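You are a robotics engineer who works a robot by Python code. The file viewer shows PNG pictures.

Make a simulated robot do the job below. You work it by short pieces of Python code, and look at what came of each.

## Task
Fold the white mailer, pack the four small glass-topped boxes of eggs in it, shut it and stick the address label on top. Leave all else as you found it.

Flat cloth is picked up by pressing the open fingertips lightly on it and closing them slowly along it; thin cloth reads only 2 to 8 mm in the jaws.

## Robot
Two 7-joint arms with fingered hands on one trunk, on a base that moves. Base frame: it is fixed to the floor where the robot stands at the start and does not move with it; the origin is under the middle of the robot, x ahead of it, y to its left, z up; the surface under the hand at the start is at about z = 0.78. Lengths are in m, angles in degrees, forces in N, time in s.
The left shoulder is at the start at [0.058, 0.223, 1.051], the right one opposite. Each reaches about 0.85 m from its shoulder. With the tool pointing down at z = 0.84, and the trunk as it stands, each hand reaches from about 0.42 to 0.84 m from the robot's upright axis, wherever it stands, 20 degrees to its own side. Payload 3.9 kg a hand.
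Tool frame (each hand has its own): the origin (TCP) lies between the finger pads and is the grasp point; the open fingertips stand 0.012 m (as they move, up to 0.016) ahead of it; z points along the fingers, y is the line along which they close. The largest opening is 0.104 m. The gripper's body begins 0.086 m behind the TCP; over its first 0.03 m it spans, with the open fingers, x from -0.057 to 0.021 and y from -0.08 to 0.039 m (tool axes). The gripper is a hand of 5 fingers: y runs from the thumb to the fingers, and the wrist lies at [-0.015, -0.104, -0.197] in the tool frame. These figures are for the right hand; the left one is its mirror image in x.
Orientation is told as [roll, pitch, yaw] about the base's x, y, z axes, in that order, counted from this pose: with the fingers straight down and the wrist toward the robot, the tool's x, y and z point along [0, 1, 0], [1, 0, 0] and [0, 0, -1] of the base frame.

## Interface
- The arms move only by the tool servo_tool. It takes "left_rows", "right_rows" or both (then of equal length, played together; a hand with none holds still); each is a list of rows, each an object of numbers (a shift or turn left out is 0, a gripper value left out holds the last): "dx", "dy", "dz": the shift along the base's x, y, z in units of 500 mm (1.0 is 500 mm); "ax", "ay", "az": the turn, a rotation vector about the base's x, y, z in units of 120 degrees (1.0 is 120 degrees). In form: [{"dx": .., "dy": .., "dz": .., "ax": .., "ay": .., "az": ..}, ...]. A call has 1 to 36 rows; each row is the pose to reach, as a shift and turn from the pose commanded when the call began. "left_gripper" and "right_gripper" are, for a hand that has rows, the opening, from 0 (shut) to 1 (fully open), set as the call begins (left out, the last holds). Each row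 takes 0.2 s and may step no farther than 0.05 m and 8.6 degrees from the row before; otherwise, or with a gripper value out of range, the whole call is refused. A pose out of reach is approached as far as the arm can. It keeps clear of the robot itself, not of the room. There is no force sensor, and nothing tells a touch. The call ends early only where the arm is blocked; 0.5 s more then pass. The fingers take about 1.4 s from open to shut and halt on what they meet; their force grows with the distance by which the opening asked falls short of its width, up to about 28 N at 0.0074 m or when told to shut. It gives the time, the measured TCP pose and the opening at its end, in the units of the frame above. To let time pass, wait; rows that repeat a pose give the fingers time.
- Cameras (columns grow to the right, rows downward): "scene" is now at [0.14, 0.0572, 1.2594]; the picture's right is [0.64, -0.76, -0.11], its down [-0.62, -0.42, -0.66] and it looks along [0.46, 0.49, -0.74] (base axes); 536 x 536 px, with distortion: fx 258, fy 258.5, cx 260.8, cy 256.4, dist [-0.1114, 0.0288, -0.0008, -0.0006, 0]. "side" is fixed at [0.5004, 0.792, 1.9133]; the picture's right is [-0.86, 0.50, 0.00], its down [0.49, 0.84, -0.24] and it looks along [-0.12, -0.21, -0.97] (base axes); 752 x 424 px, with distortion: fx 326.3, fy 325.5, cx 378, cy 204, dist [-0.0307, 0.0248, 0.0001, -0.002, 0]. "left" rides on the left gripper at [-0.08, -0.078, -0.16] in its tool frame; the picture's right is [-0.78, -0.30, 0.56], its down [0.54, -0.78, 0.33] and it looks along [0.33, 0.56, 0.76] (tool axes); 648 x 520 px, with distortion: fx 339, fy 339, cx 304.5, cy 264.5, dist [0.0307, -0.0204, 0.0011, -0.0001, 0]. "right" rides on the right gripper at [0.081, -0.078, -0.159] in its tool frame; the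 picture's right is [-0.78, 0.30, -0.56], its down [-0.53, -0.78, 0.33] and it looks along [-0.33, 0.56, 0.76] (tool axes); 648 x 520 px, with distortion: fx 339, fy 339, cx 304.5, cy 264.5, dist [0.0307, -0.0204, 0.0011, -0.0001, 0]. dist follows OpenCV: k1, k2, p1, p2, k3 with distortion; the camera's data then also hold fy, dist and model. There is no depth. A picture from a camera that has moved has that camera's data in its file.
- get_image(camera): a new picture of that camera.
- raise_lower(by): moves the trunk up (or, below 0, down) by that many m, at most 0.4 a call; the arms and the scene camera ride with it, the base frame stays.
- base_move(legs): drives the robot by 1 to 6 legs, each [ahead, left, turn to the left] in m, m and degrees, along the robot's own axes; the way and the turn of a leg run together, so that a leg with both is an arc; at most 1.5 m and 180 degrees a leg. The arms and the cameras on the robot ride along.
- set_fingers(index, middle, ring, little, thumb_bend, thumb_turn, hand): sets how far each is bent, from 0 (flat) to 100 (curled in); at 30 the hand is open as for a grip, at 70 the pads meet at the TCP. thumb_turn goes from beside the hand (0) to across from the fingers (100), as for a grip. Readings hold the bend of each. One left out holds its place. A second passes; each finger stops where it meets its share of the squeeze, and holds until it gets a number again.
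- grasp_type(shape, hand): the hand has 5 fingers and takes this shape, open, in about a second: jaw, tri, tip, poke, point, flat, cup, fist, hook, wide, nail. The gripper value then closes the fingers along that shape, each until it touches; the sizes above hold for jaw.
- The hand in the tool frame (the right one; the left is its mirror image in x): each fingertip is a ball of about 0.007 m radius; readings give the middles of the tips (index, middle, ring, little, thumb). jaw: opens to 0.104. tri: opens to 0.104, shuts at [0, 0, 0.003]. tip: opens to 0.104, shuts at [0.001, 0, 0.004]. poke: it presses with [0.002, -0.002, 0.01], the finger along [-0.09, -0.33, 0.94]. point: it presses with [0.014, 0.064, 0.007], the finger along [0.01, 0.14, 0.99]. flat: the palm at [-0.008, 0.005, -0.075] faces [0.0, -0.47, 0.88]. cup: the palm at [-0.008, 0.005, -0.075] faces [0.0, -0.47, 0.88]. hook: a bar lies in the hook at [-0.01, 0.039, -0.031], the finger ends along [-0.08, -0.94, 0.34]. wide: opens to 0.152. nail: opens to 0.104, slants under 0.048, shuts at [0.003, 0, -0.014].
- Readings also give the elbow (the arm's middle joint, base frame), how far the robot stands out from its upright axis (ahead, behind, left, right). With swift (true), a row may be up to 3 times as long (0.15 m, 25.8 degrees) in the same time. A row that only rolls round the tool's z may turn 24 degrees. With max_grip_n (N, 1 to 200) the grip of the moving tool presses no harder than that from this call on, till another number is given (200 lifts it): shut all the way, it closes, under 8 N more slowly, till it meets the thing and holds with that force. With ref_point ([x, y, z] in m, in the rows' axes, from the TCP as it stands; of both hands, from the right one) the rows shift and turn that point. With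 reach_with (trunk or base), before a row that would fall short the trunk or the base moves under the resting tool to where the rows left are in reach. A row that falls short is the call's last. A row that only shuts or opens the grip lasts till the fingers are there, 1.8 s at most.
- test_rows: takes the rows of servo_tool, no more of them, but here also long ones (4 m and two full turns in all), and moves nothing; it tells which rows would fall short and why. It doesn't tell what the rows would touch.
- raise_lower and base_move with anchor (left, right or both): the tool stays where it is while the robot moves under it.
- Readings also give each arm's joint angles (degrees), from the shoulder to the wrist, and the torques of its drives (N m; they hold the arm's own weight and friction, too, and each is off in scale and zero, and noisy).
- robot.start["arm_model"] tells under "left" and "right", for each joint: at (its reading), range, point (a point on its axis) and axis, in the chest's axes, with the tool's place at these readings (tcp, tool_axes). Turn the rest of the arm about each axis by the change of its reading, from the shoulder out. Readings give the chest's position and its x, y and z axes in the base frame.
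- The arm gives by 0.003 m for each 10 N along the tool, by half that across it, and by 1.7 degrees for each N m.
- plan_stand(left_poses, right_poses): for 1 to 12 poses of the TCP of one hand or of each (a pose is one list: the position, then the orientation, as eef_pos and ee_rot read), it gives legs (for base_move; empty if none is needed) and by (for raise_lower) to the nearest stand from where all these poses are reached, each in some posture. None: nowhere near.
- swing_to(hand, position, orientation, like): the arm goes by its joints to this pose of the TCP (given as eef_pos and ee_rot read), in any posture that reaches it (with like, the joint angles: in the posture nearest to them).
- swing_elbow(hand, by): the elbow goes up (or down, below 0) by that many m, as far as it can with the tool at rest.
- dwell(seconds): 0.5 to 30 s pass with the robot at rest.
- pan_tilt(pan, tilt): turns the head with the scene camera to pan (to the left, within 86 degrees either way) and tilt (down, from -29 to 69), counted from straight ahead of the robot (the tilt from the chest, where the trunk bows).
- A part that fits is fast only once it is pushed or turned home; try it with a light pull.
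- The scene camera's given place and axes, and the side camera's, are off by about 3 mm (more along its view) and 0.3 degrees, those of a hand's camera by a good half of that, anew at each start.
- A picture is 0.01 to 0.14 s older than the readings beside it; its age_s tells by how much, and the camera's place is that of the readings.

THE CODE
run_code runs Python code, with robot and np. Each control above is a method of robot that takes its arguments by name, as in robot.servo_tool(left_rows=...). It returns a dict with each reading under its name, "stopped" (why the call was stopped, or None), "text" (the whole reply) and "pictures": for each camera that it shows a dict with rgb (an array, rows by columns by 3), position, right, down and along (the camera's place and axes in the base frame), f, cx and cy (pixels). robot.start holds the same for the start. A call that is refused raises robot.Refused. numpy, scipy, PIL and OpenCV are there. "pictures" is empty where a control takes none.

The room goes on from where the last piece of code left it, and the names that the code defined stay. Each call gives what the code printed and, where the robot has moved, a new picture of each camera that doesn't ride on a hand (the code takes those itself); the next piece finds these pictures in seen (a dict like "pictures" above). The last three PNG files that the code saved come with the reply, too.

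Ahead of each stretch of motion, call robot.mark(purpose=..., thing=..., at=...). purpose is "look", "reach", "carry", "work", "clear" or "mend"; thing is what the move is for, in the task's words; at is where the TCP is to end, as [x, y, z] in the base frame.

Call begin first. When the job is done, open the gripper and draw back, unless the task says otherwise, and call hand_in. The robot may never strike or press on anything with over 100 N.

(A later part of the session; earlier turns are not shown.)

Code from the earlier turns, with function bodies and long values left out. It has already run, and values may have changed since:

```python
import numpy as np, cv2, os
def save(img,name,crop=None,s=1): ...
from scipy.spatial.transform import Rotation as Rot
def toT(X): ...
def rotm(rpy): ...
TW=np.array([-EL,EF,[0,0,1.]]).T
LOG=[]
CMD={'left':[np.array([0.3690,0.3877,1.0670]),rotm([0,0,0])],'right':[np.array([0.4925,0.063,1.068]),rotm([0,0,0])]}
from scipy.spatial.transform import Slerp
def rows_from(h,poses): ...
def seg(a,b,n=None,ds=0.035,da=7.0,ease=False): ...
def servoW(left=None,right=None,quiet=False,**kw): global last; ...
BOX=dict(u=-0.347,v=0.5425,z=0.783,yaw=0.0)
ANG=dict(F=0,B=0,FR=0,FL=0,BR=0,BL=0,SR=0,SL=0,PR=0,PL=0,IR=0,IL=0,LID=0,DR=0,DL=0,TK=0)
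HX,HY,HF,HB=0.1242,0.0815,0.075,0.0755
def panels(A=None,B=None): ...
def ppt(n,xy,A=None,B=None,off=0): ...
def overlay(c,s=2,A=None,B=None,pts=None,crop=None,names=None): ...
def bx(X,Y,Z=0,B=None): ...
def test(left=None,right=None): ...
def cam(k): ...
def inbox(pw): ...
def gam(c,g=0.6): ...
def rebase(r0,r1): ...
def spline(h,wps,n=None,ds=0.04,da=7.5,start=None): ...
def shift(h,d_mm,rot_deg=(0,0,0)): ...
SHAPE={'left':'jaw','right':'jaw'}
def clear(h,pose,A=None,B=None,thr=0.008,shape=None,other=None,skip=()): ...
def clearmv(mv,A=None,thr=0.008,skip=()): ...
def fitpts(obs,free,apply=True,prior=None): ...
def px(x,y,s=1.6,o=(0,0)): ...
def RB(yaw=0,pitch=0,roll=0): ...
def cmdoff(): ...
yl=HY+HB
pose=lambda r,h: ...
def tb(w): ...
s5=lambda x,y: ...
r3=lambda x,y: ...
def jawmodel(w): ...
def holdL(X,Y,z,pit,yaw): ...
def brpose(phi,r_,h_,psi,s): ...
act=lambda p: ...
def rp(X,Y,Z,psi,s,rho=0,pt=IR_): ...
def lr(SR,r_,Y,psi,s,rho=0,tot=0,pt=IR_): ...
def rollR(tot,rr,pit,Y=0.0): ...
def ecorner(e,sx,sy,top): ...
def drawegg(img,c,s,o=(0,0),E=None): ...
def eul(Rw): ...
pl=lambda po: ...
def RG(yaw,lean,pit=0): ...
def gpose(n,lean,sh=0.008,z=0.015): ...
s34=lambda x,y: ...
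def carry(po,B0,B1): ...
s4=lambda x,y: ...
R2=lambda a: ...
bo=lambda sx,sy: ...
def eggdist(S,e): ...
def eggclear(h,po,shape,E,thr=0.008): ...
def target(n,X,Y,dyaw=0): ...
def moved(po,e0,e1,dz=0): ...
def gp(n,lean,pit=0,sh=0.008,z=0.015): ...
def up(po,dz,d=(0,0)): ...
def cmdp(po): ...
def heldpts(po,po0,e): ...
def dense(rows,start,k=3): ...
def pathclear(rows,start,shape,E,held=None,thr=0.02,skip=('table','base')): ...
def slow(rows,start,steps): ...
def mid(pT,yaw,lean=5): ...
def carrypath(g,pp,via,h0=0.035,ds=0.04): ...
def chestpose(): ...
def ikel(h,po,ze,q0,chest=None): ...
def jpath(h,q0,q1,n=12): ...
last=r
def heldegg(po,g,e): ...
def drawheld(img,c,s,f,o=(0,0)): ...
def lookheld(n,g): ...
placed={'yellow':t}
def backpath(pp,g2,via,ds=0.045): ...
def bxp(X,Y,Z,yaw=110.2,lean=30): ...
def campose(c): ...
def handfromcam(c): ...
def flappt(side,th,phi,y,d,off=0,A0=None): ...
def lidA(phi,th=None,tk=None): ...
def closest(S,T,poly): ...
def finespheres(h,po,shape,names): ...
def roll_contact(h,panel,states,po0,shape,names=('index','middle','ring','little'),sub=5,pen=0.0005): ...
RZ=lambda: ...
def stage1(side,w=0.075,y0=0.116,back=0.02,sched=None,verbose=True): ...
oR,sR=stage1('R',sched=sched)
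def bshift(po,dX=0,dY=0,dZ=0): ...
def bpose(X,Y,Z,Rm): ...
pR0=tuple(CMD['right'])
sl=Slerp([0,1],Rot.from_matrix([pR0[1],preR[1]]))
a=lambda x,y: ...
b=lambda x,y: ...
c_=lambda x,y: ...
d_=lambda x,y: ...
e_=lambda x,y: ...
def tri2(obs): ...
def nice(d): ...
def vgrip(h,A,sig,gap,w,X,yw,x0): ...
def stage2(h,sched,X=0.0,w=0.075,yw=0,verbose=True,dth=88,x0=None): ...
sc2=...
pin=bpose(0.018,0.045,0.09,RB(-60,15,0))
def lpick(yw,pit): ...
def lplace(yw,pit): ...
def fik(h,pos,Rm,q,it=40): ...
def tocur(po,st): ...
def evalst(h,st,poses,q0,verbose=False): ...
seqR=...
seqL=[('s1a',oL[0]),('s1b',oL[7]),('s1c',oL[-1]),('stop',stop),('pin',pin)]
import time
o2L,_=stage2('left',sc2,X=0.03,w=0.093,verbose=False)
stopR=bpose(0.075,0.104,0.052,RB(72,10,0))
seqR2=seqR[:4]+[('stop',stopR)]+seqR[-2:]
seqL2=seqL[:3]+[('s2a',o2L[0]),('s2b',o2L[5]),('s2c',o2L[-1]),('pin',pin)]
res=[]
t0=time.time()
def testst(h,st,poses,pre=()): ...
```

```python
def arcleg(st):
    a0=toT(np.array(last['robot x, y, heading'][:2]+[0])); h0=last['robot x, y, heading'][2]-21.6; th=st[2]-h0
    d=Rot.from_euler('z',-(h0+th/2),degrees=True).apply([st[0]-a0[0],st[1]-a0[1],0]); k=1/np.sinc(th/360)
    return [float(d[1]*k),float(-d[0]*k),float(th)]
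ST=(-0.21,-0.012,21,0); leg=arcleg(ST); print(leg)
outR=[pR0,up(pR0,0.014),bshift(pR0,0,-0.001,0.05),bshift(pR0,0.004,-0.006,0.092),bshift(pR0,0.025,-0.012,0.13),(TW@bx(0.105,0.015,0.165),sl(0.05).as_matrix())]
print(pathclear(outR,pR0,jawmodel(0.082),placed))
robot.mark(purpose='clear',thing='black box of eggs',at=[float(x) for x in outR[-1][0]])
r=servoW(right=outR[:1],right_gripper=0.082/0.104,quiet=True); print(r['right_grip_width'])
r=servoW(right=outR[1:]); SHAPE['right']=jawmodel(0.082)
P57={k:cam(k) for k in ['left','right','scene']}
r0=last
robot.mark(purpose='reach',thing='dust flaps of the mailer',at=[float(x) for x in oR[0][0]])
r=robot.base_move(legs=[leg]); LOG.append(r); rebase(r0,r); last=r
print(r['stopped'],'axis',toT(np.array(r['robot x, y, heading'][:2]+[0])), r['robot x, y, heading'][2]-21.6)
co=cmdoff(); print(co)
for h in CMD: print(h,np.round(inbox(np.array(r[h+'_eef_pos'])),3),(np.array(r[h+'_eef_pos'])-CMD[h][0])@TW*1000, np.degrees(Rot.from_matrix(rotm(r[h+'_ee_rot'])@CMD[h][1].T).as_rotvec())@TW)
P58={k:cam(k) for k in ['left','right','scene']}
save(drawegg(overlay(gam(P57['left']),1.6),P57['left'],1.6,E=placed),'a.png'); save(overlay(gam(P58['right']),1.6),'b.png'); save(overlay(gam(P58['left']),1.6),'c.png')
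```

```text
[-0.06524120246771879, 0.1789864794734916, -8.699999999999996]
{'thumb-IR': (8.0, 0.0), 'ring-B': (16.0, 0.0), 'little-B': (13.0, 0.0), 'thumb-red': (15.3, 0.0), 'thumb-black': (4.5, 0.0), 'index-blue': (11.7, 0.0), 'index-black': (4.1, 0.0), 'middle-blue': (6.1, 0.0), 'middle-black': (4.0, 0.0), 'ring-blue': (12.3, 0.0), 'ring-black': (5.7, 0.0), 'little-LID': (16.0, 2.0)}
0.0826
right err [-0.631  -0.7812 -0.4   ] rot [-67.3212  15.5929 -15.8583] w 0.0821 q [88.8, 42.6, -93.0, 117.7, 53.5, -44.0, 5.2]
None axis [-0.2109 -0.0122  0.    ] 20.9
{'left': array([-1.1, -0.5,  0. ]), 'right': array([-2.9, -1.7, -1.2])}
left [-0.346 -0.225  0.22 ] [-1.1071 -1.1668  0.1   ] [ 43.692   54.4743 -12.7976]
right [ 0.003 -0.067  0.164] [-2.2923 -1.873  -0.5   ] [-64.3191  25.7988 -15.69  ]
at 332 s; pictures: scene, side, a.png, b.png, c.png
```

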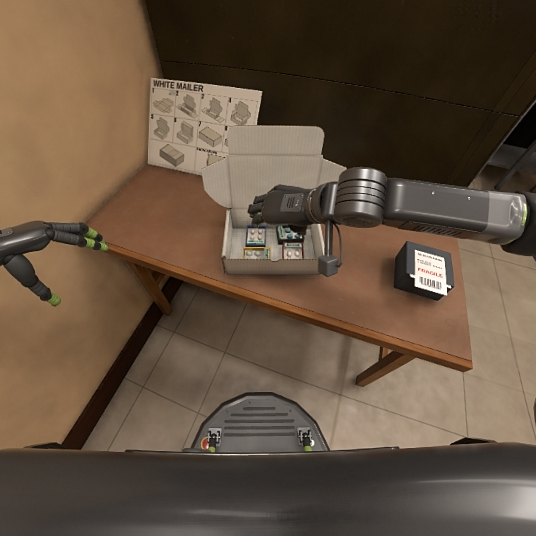

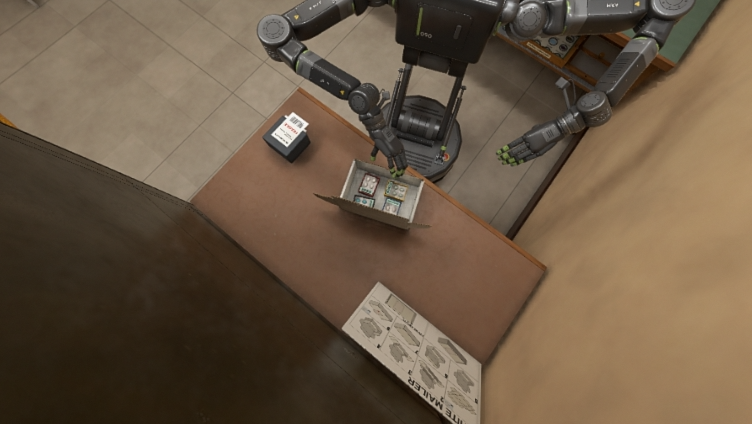

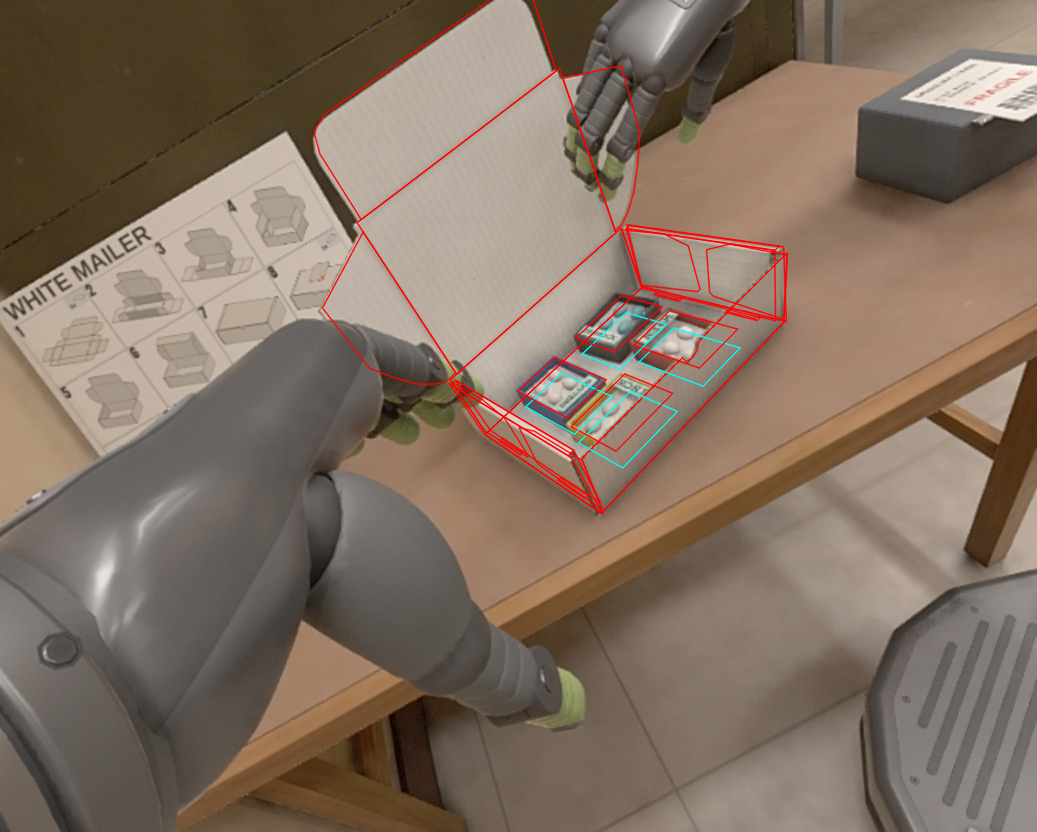

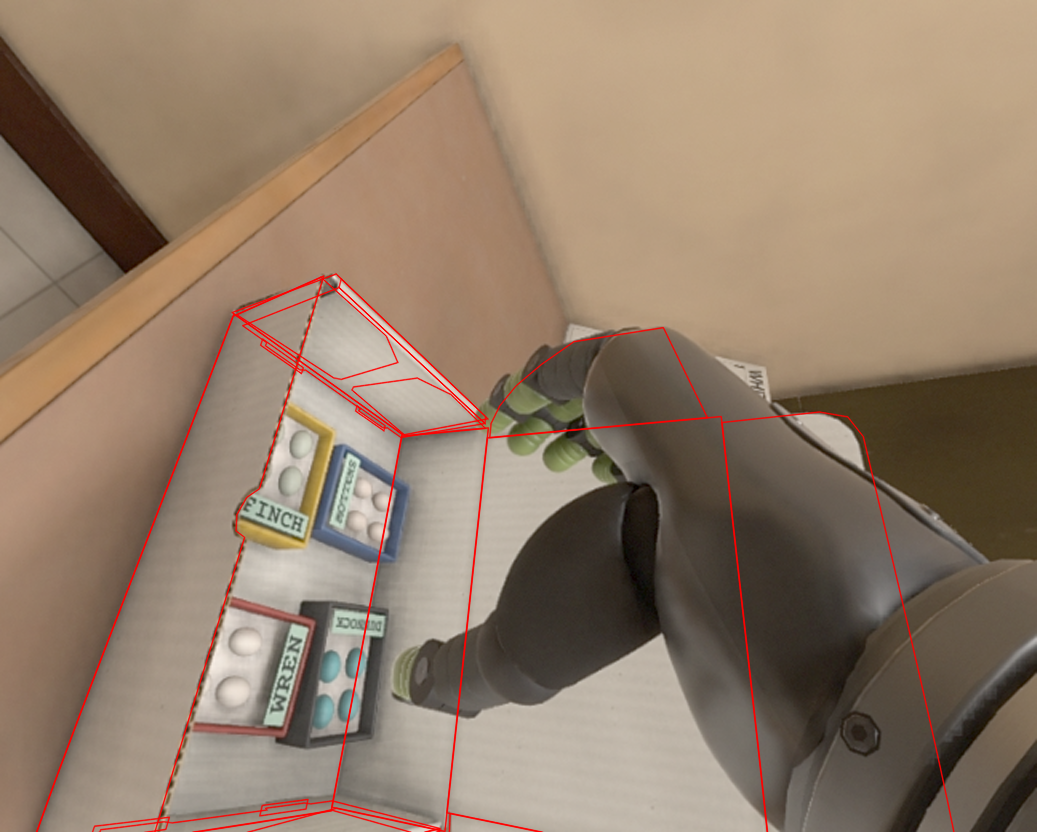

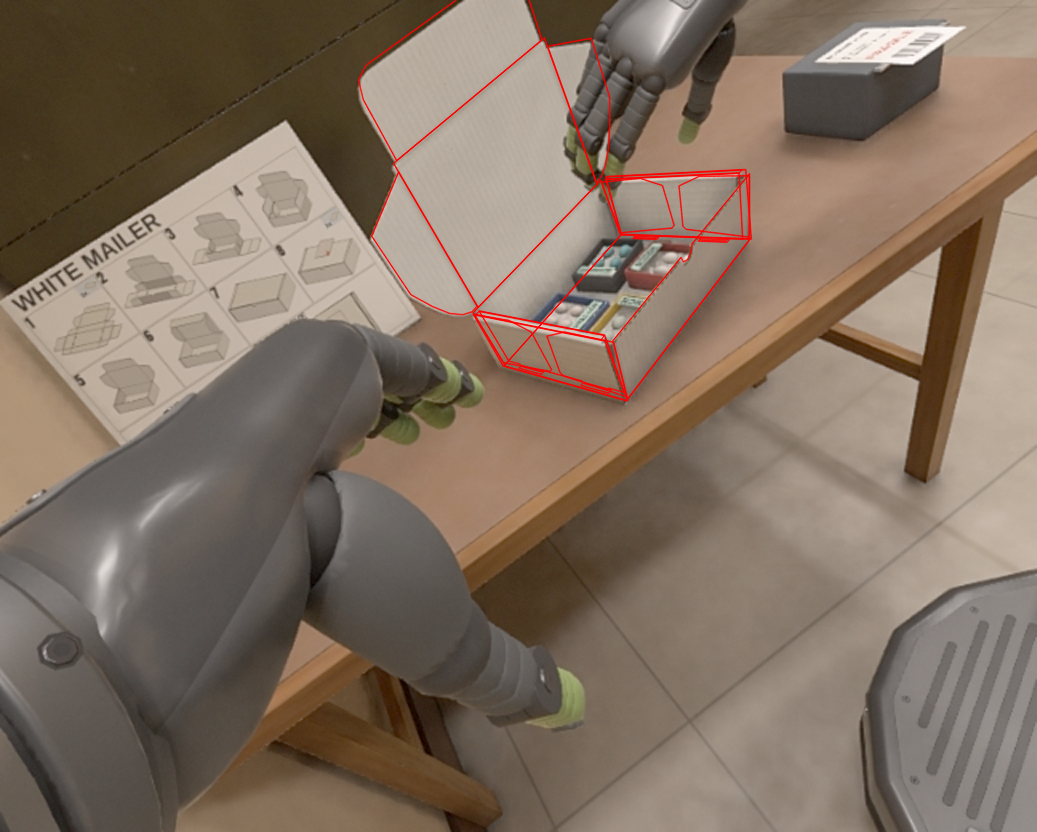

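```python
import types
G=globals()
used={}
def names(co):
    s=set(co.co_names)
    for k_ in co.co_consts:
        if isinstance(k_,types.CodeType): s|=names(k_)
    return s
for nm,f in list(G.items()):
    if isinstance(f,types.FunctionType) and f.__globals__ is G:
        for x in names(f.__code__):
            if x in G and not isinstance(G[x],(types.FunctionType,types.ModuleType,type)): used.setdefault(x,[]).append(nm)
print({k_:v[:4] for k_,v in used.items()})
```

```text
{'P50': ['a', 'e_'], 'P54': ['b', 'c_', 'd_'], 'EL': ['toT', 'fromT', 'rect'], 'EF': ['toT', 'fromT', 'chk2'], 'R0': ['rotm', 'torpy'], 'AM': ['fk', 'ik', 'fik'], 'x': ['ik', 'fitcam', 'fitbox', 'fitpts'], 'CP0': ['chest_T'], 'CH0': ['chest_T'], 'CMD': ['rows_from', 'servoW', 'cur', 'curR'], 'robot': ['servoW', 'cam', 'test', 'cmdoff'], 'last': ['servoW', 'chk2', 'cmdoff', 'tips'], 'TW': ['servoW', 'W', 'cur', 'curR'], 'LOG': ['servoW', 'byt'], 'MO': ['cam'], 'BOX': ['panels', 'bx', 'bvec', 'inbox'], 'HF': ['panels'], 'ANG': ['panels', 'flat_edges', 'fitpts', 'backpose'], 'HX': ['panels', 'liftpose', 'sw', 'lr'], 'HY': ['panels', 'pF', 'earpt', 'backpose'], 'HB': ['panels'], 'ERR': ['note_err'], 'FN': ['find_edges'], 'FT': ['find_edges'], 'FE': ['find_edges', 'fitcam', 'fitbox'], 'cams': ['unpack'], 'b0': ['unpack'], 'imgs': ['unpack'], 'GX': ['f', 'extf'], 'CAMT': ['tool_from_cam'], 'CAMR': ['tool_from_cam'], 'Rs': ['arcF'], 'NT': ['arcF'], 'MT': ['pull'], 'HAND': ['spheres', 'jawmodel', 'stage1'], 'SHAPE': ['spheres'], 'OBST': ['clear', 'pathclear'], 'OFFR': ['rp', 'hold', 'cg', 'tcp'], 'FM': ['backpose'], 'IT': ['hold'], 'z0': ['cmdoff'], 'FI': ['liftpose'], 'ITL': ['holdL'], 'wR': ['brpose'], 'MR_': ['rollR'], 'ZT': ['ecorner', 'gpose', 'eggdist', 'moved'], 'EGG': ['drawegg', 'gpose', 'target',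 'gp'], 'rel_R': ['handfromcam'], 'rel_p': ['handfromcam'], 'yl': ['flappt', 'stage1', 'stage2', 'vgrip'], 'hd0': ['tocur'], 'ax0': ['tocur']}
at 332 s; pictures: none, as the robot has not moved
```

```python
R0=np.array([[0,1,0],[1,0,0],[0,0,-1.]]).T
for h in CMD: shift(h,co[h],(0,0,0))
for h in CMD: print(h,(np.array(last[h+'_eef_pos'])-CMD[h][0])@TW*1000, np.degrees(Rot.from_matrix(rotm(last[h+'_ee_rot'])@CMD[h][1].T).as_rotvec())@TW)
sched1=[(0,95,38,10),(12,96,38,10),(26,96,38,10),(42,96,38,10),(58,96,38,11),(74,95,38,12),(88,94,39,14),(98,90,40,17),(100,82,41,21),(100,73,42,25),(99,64,43,29),(98,55,44,33),(97,48,45,36),(96,43,45,38)]
oR,sR=stage1('R',sched=sched1,verbose=False); oL,sL=stage1('L',sched=sched1,verbose=False)
preR=bshift(oR[0],0.014,0.004,0); preL=bshift(oL[0],-0.014,0.004,0)
slr=Slerp([0,1],Rot.from_matrix([CMD['right'][1],preR[1]]))
apR=spline('right',[(TW@bx(0.085,-0.06,0.185),slr(0.42).as_matrix()),(TW@bx(0.15,-0.02,0.188),slr(0.8).as_matrix()),bshift(oR[0],0.032,-0.04,0),bshift(oR[0],0.03,-0.008,0),preR],ds=0.045,da=8.3)
apL=spline('left',[bshift(oL[0],-0.06,-0.10,0.008),bshift(oL[0],-0.036,-0.04,0),bshift(oL[0],-0.03,-0.008,0),preL],n=len(apR),ds=0.045,da=8.3)
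print(len(apR),len(apL))
SHAPE.update(left=jawmodel(0.075),right=jawmodel(0.075))
clearmv({'right':apR,'left':apL},thr=0.012)
test(right=apR+oR[:36-len(apR)],left=apL+oL[:36-len(apL)]); print(len(apR)+len(oR))
```

```text
left [-0.0071 -0.6668  0.1   ] [ 0.046  -0.2126  0.0781]
right [ 0.6077 -0.173   0.7   ] [ 0.0078 -0.0449  0.2965]
19 19
every row is in reach
left fingertips at the last pose, as now bent (base frame): [[0.236, 0.613, 0.906], [0.227, 0.614, 0.892], [0.214, 0.616, 0.882], [0.189, 0.613, 0.881], [0.225, 0.496, 0.903]]
right fingertips at the last pose, as now bent (base frame): [[0.397, 0.423, 0.906], [0.397, 0.412, 0.893], [0.397, 0.399, 0.882], [0.394, 0.379, 0.879], [0.3, 0.424, 0.901]]
33
at 334 s; pictures: scene, side
```

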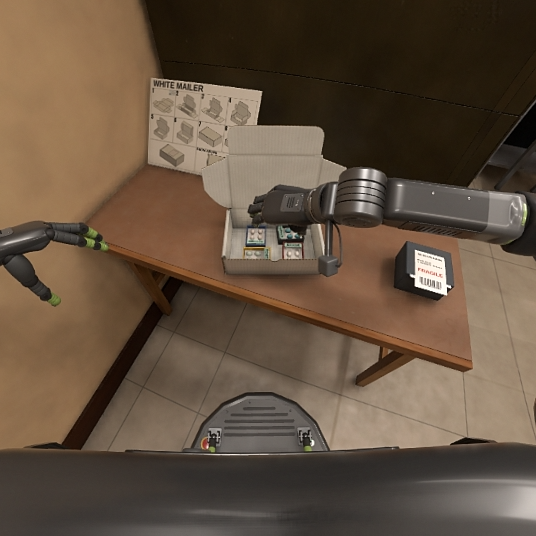

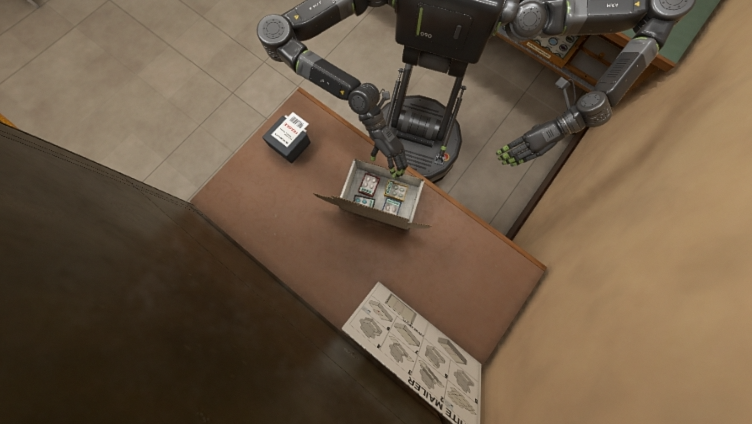

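```python
robot.mark(purpose='reach',thing='dust flaps of the mailer',at=[float(x) for x in preR[0]])
r=servoW(right=apR,left=apL,right_gripper=0.075/0.104,left_gripper=0.075/0.104,max_grip_n=200)
print(r['left_fingertips'],r['right_fingertips'],toT(np.array(r['left_elbow'])),toT(np.array(r['right_elbow'])))
P59={k:cam(k) for k in ['left','right','scene']}
save(overlay(gam(P59['left']),1.6),'a.png'); save(overlay(gam(P59['right']),1.6),'b.png'); save(overlay(gam(P59['scene']),4,crop=(150,100,410,320)),'c.png')
```

```text
left err [ 0.5843  2.5375 -1.4733] rot [ 0.065  -0.1256  0.3001] w 0.0739 q [78.3, 38.8, -102.7, 103.8, 163.9, 66.8, 10.5]
right err [0.7162 0.6826 0.9189] rot [ 0.1701 -0.1052  0.1   ] w 0.077 q [22.3, 18.5, -15.0, 103.1, -8.2, -39.0, 113.3]
[[-0.0062, 0.0443, 0.004], [0.0117, 0.0443, 0.0044], [0.0268, 0.045, -0.0001], [0.0428, 0.0459, -0.015], [-0.0002, -0.045, 0.0028]] [[0.006, 0.0451, 0.0039], [-0.0112, 0.0452, 0.004], [-0.0271, 0.0455, 0.0001], [-0.0425, 0.0432, -0.0125], [0.0002, -0.045, 0.0026]] [-0.7025  0.1083  1.0859] [0.0358 0.2401 0.8688]
at 340 s; pictures: scene, side, a.png, b.png, c.png
```

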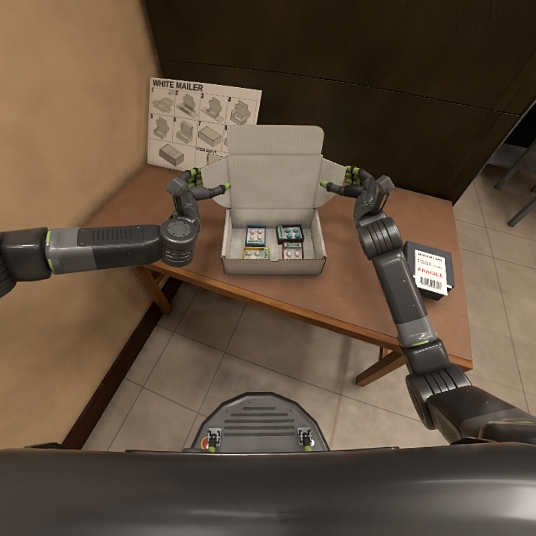

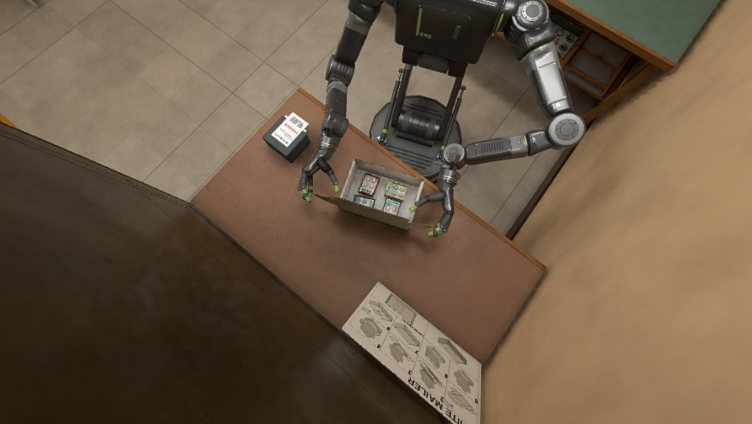

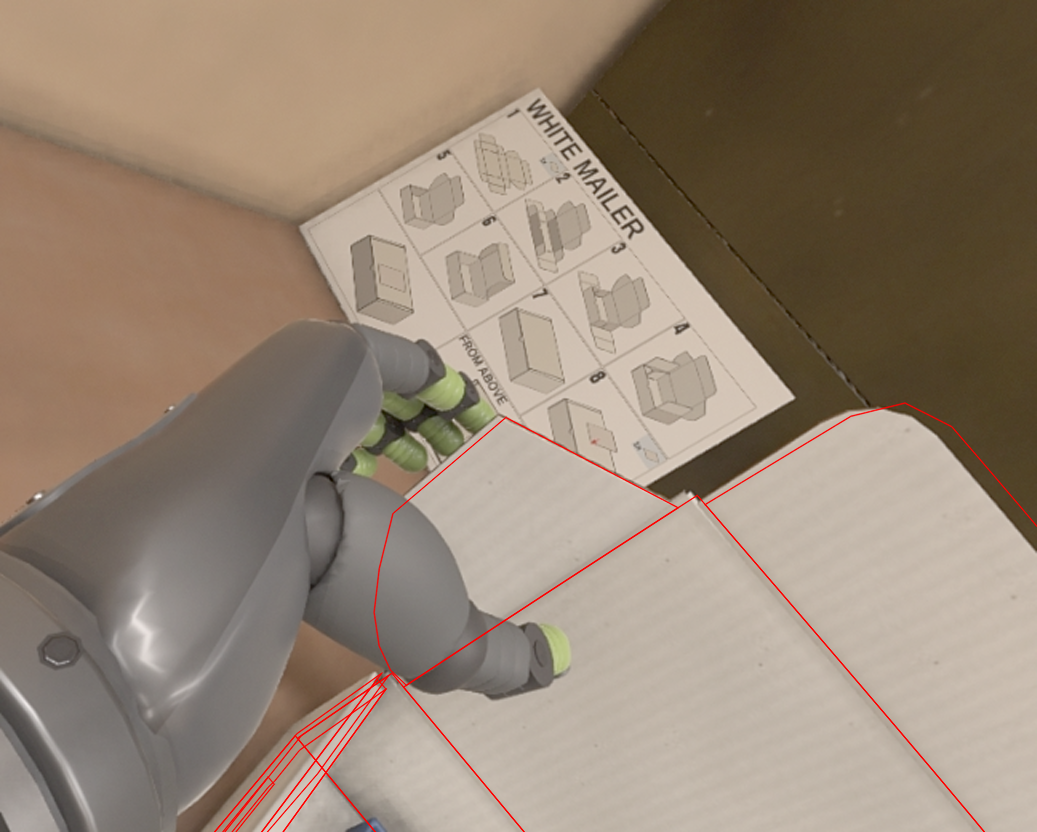

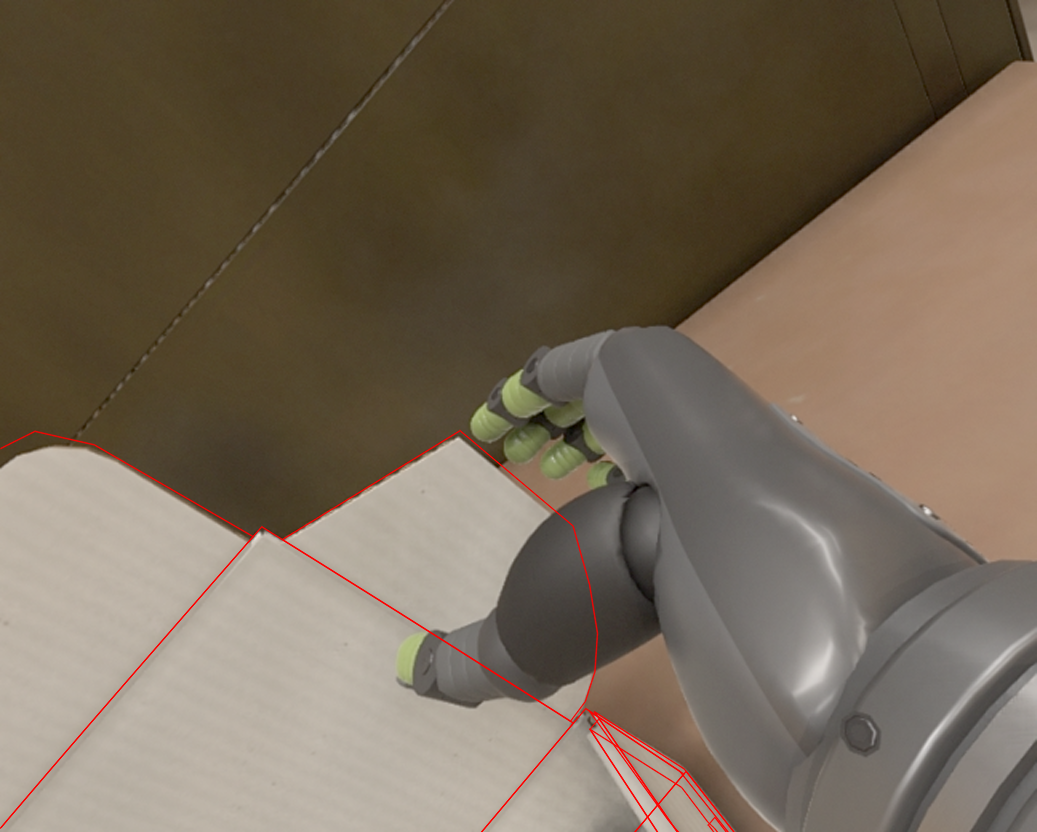

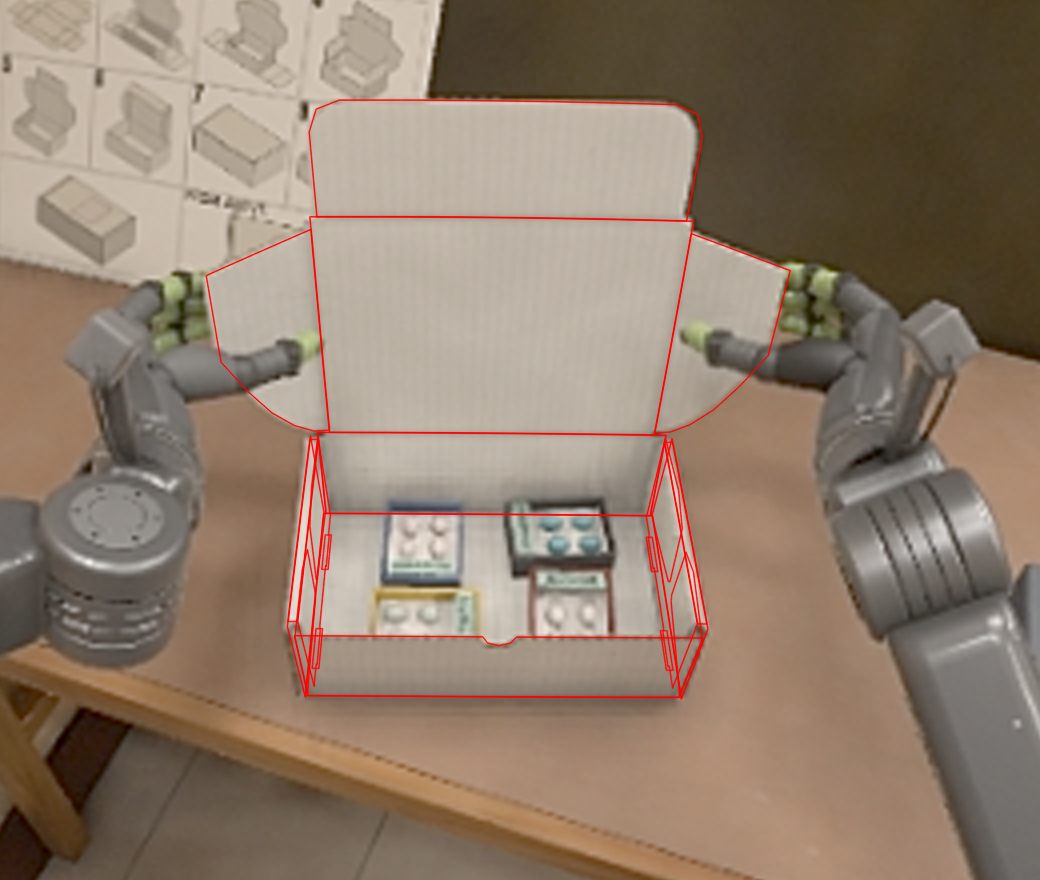

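```python
def interp(rows,start,k=2): return dense(rows,start,k)
fR=[oR[0]]+dense(oR[1:4],oR[0],2)+oR[4:8]; fL=[oL[0]]+dense(oL[1:4],oL[0],2)+oL[4:8]
t=robot.test_rows(left_rows=rows_from('left',fL+oL[8:]),right_rows=rows_from('right',fR+oR[8:])); print(t['text'][:300])
if 'every row' in t['text']:
    robot.mark(purpose='work',thing='dust flaps of the mailer',at=[float(x) for x in fR[-1][0]])
    r=servoW(right=fR,left=fL)
    print(r['left_fingertips'],r['right_fingertips'])
    P60={k:cam(k) for k in ['left','right','scene']}; A=sR[7][0]
    save(overlay(gam(P60['left']),1.6,A),'a.png'); save(overlay(gam(P60['right']),1.6,A),'b.png'); save(overlay(gam(P60['scene']),4,A,crop=(150,100,410,320)),'c.png')
```

```text
every row is in reach
left fingertips at the last pose, as now bent (base frame): [[0.236, 0.599, 0.905], [0.226, 0.6, 0.892], [0.213, 0.601, 0.882], [0.193, 0.603, 0.879], [0.227, 0.51, 0.901]]
right fingertips at the last pose, as now bent (base frame): [[0.394, 0.423, 0.906], [0.394, 0.413, 0.893
left err [ 0.0778 -0.8334 -0.3805] rot [ 0.2491 -0.1948  0.4003] w 0.074 q [54.1, 32.1, -74.1, 115.3, 163.7, 76.8, -21.4]
right err [0.572  1.384  0.2784] rot [0.1364 0.0372 0.1001] w 0.075 q [15.7, 13.7, -20.8, 119.9, -14.2, -56.2, 108.5]
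[[-0.0053, 0.0432, 0.0035], [0.0117, 0.0443, 0.0044], [0.0268, 0.045, -0.0001], [0.0428, 0.0459, -0.015], [-0.0002, -0.045, 0.0028]] [[0.0067, 0.0438, 0.0037], [-0.0112, 0.0452, 0.004], [-0.0271, 0.0455, 0.0001], [-0.0419, 0.0465, -0.0132], [0.0002, -0.045, 0.0026]]
at 343 s; pictures: scene, side, a.png, b.png, c.png
```

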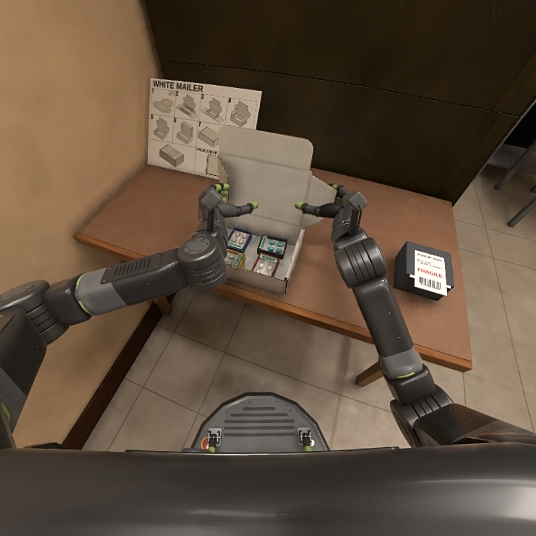

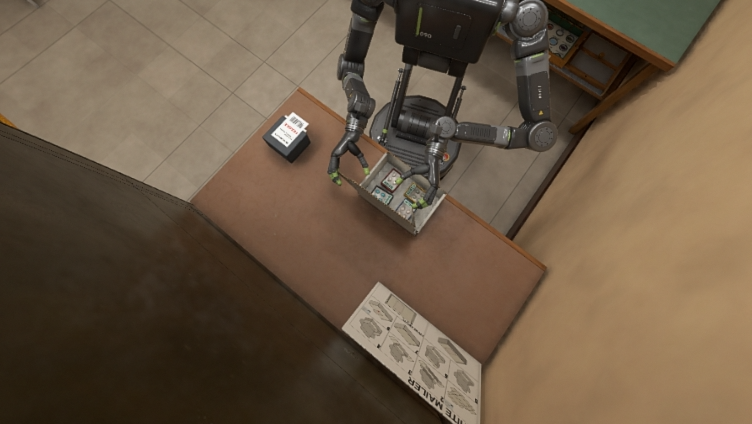

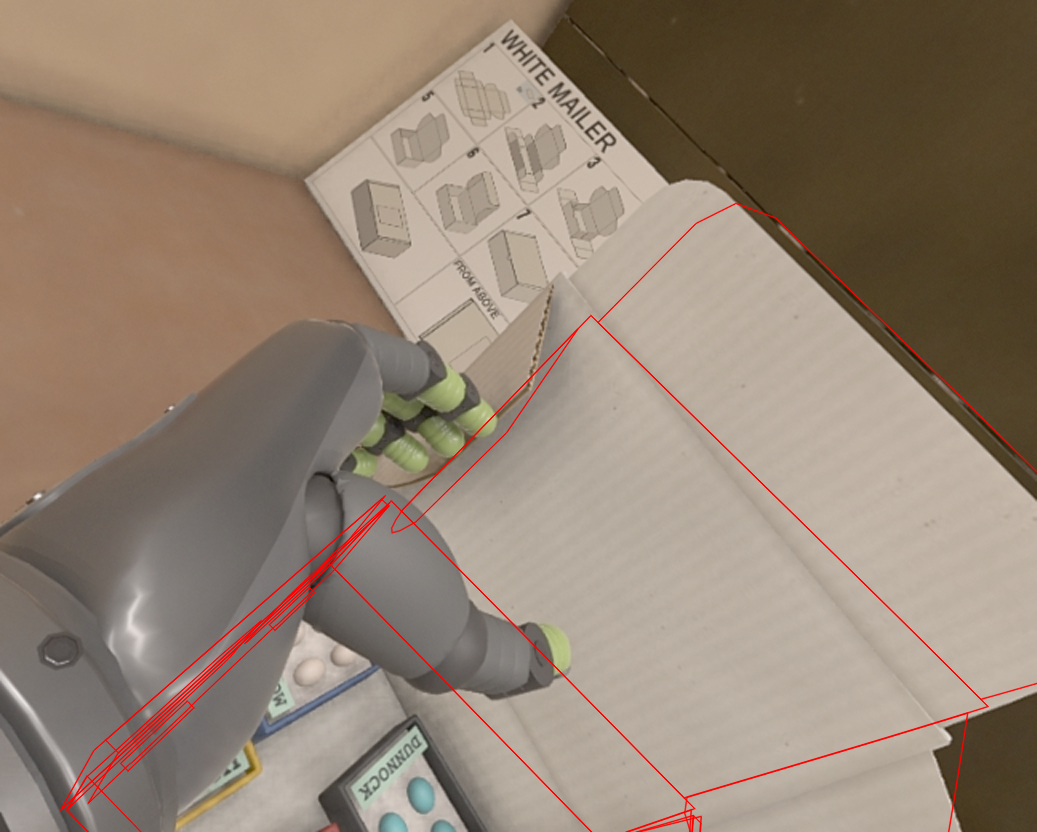

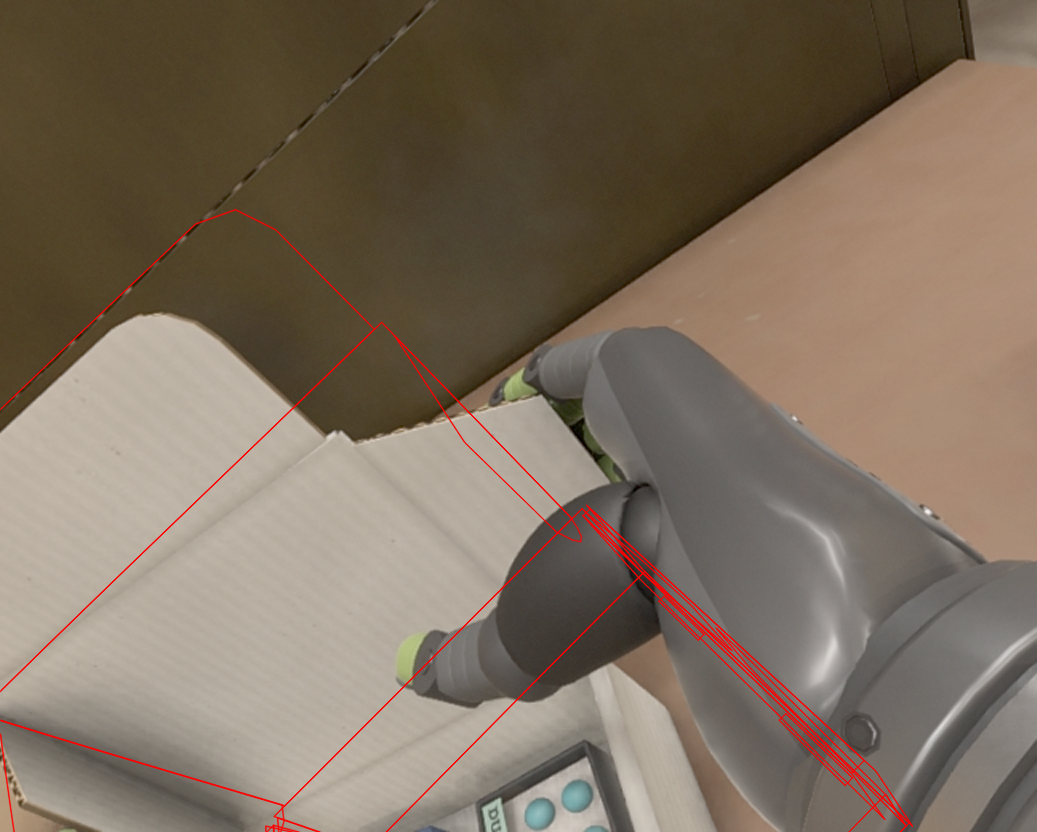

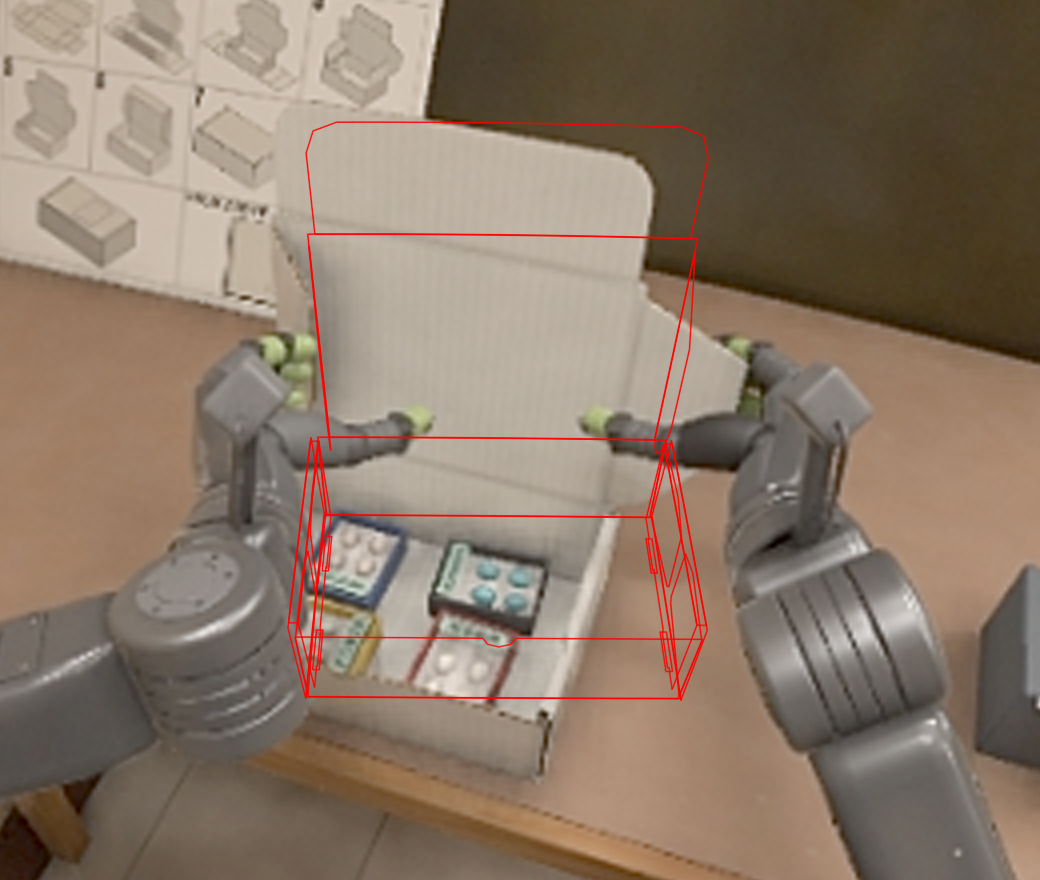

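```python
P60['side']=cam('side')
save(gam(P60['scene']),'a.png',(190,110,370,320),5.5); save(gam(P60['side']),'b.png',(310,110,490,260),6); save(gam(P60['right']),'c.png',(0,170,480,520),2.3)
```

```text
at 343 s; pictures: a.png, b.png, c.png
```

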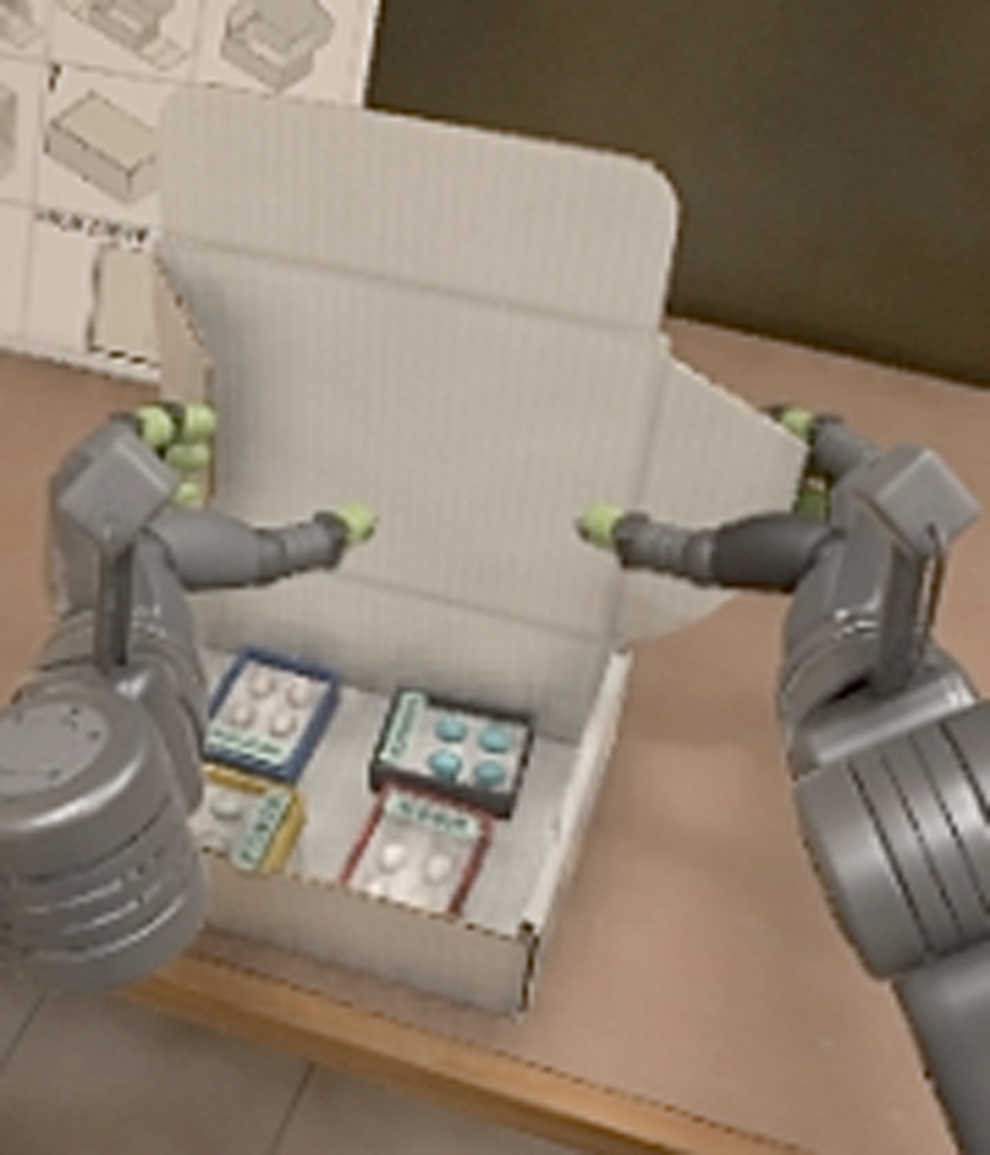

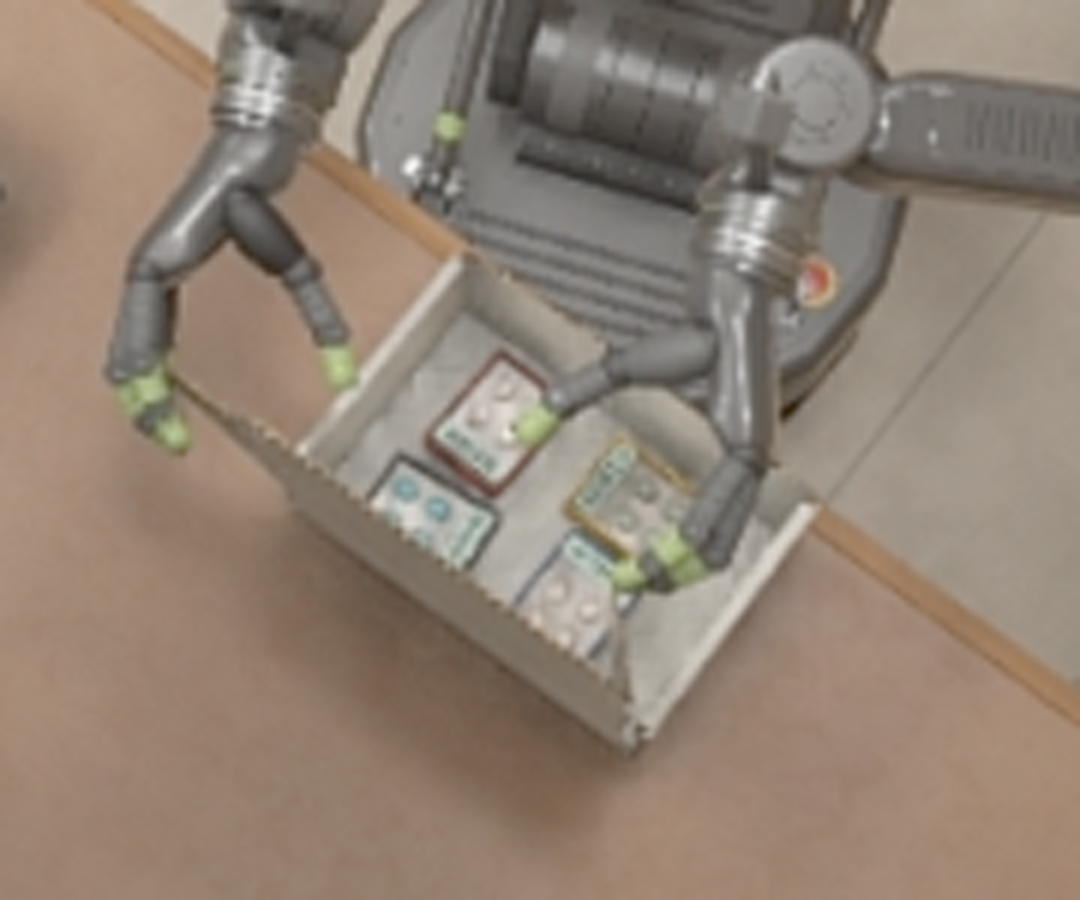

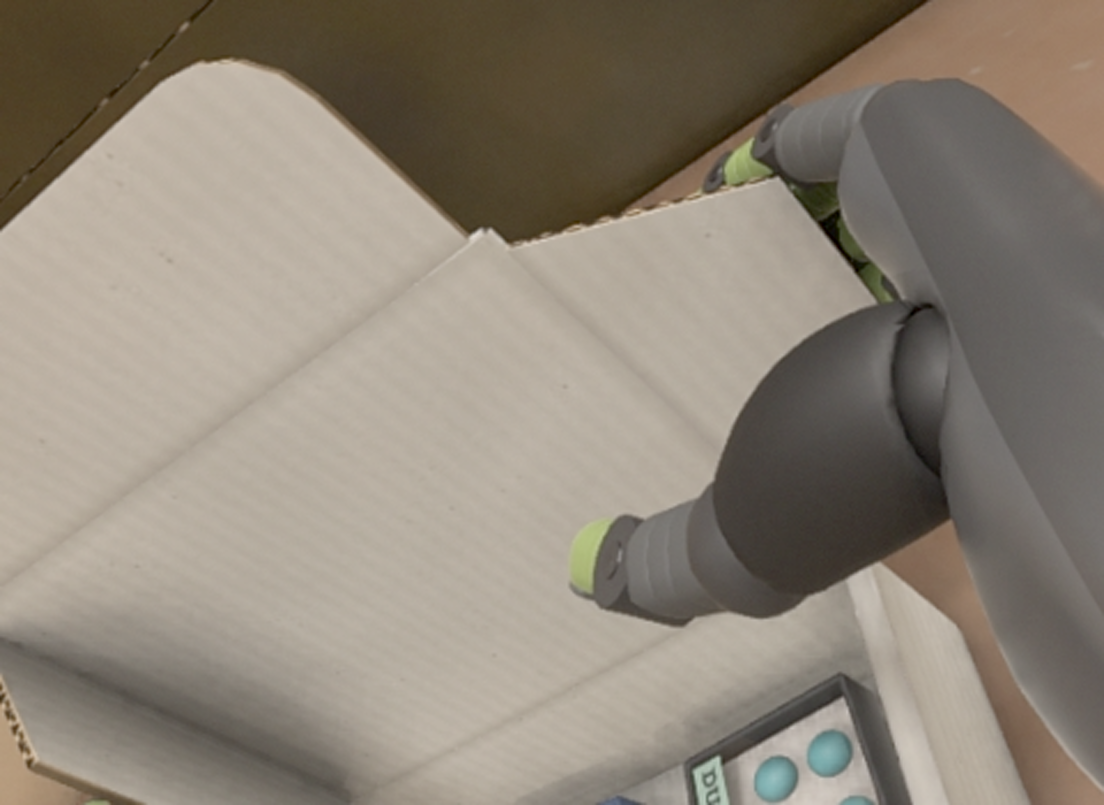

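```python
cS=P60['scene'];cR_=P60['right'];cL=P60['left']
s_=lambda x,y:px(x,y,5.5,(190,110)); r_=lambda x,y:px(x,y,2.3,(0,170)); l_=lambda x,y:px(x,y,1.6)
obs=[(cS,s_(522,1018),'base',bo(1,-1)),(cS,s_(540,930),'SR',(0.2017,-0.0828)),(cS,s_(632,652),'SR',(0.2017,0.0828)),(cS,s_(808,443),'DR',(0.18,yl+0.13,0)),(cS,s_(668,335),'LID',(0.1142,yl+0.16,0)),(cS,s_(266,880),'F',(0,-HY-HF+0.01,0)),(cS,s_(440,120),'TK',(-0.09,yl+0.23),(0.09,yl+0.23)),
(cR_,r_(487,230),'LID',(0.1142,yl+0.16,0)),(cR_,r_(778,177),'DR',(0.18,yl+0.13,0)),(cR_,r_(33,765),'DL',(-0.18,yl+0.13,0)),(cR_,r_(878,565),'SR',(0.2017,0.0828)),(cR_,r_(960,630),'base',bo(1,1)),(cR_,r_(80,160),'TK',(-0.09,yl+0.23),(0.09,yl+0.23)),
(cL,l_(560,273),'LID',(-0.1142,yl+0.16,0)),(cL,l_(950,740),'LID',(0.1142,yl+0.16,0)),(cL,l_(529,392),'DL',(-0.18,yl+0.13,-0.001)),(cL,l_(900,380),'TK',(-0.09,yl+0.23),(0.09,yl+0.23))]
BOX_old=dict(BOX); BOX.update(u=-0.40,v=0.455,yaw=2); ANG.update(DL=100,DR=10)
A,B=fitpts(obs,['u','v','yaw','B','LID','DR','DL','TK'],prior=[60,60,60,3,60,60,60,60])
save(overlay(gam(P60['left']),1.6),'a.png'); save(overlay(gam(P60['right']),1.6),'b.png'); save(overlay(gam(P60['scene']),4,crop=(150,100,410,320)),'c.png')
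for h in CMD:
    po=pose(last,h); print(h,np.round(inbox(po[0]),3),clear(h,po,thr=0.012),[np.round(inbox(po[0]+po[1]@np.array(f)),3) for f in last[h+'_fingertips']])
    S,lab=finespheres(h,po,SHAPE[h],('index','middle','ring','little')); d,q,n,i=closest(S,*panels()['D'+h[0].upper()]); print('  ',round(d*1000,1),lab[i],np.round((abs(q[0])-0.1142)*1000),np.round((q[1]-yl)*1000),np.round(RZ().T@n,2))
print([np.round(ppt('base',(sx*HX,sy*HY)),3) for sx in (-1,1) for sy in (-1,1)])
```

```text
{'u': -0.4215, 'v': 0.4593, 'yaw': 2.3354, 'B': 83.9315, 'LID': -1.5421, 'DR': 7.1911, 'DL': 137.8482, 'TK': -15.5106} res [ 0.2  2.4  0.4  1.9 -0.6  0.8 -0.6  0.7 -0.6  0.6 -2.6  0.8  1.3 -0.7 -1.4  1.9 -0.5  0.6  0.5 -3.9 -4.4  3.   3.9 -2.4 -0.5 -3.8  2.3 -0.6  1.1 -1.6  2.5]
left [-0.031  0.031  0.185] {'index-DL': 0, 'middle-DL': 2, 'ring-DL': 9} [array([-0.07 ,  0.052,  0.189]), array([-0.072,  0.049,  0.172]), array([-0.076,  0.041,  0.159]), array([-0.084,  0.024,  0.148]), array([0.011, 0.017, 0.184])]
   0.1 ('index', 0) 66.0 108.0 [-0.59 -0.8   0.11]
right [0.133 0.086 0.185] {'index-DR': 2, 'little-DR': 7} [array([0.151, 0.126, 0.191]), array([0.156, 0.125, 0.174]), array([0.163, 0.121, 0.16 ]), array([0.178, 0.113, 0.149]), array([0.107, 0.05 , 0.185])]
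   1.6 ('index', 43) 66.0 130.0 [ 0.67  0.74 -0.1 ]
[array([-0.542,  0.373,  0.781]), array([-0.549,  0.536,  0.781]), array([-0.294,  0.383,  0.781]), array([-0.301,  0.546,  0.781])]
at 343 s; pictures: a.png, b.png, c.png
```

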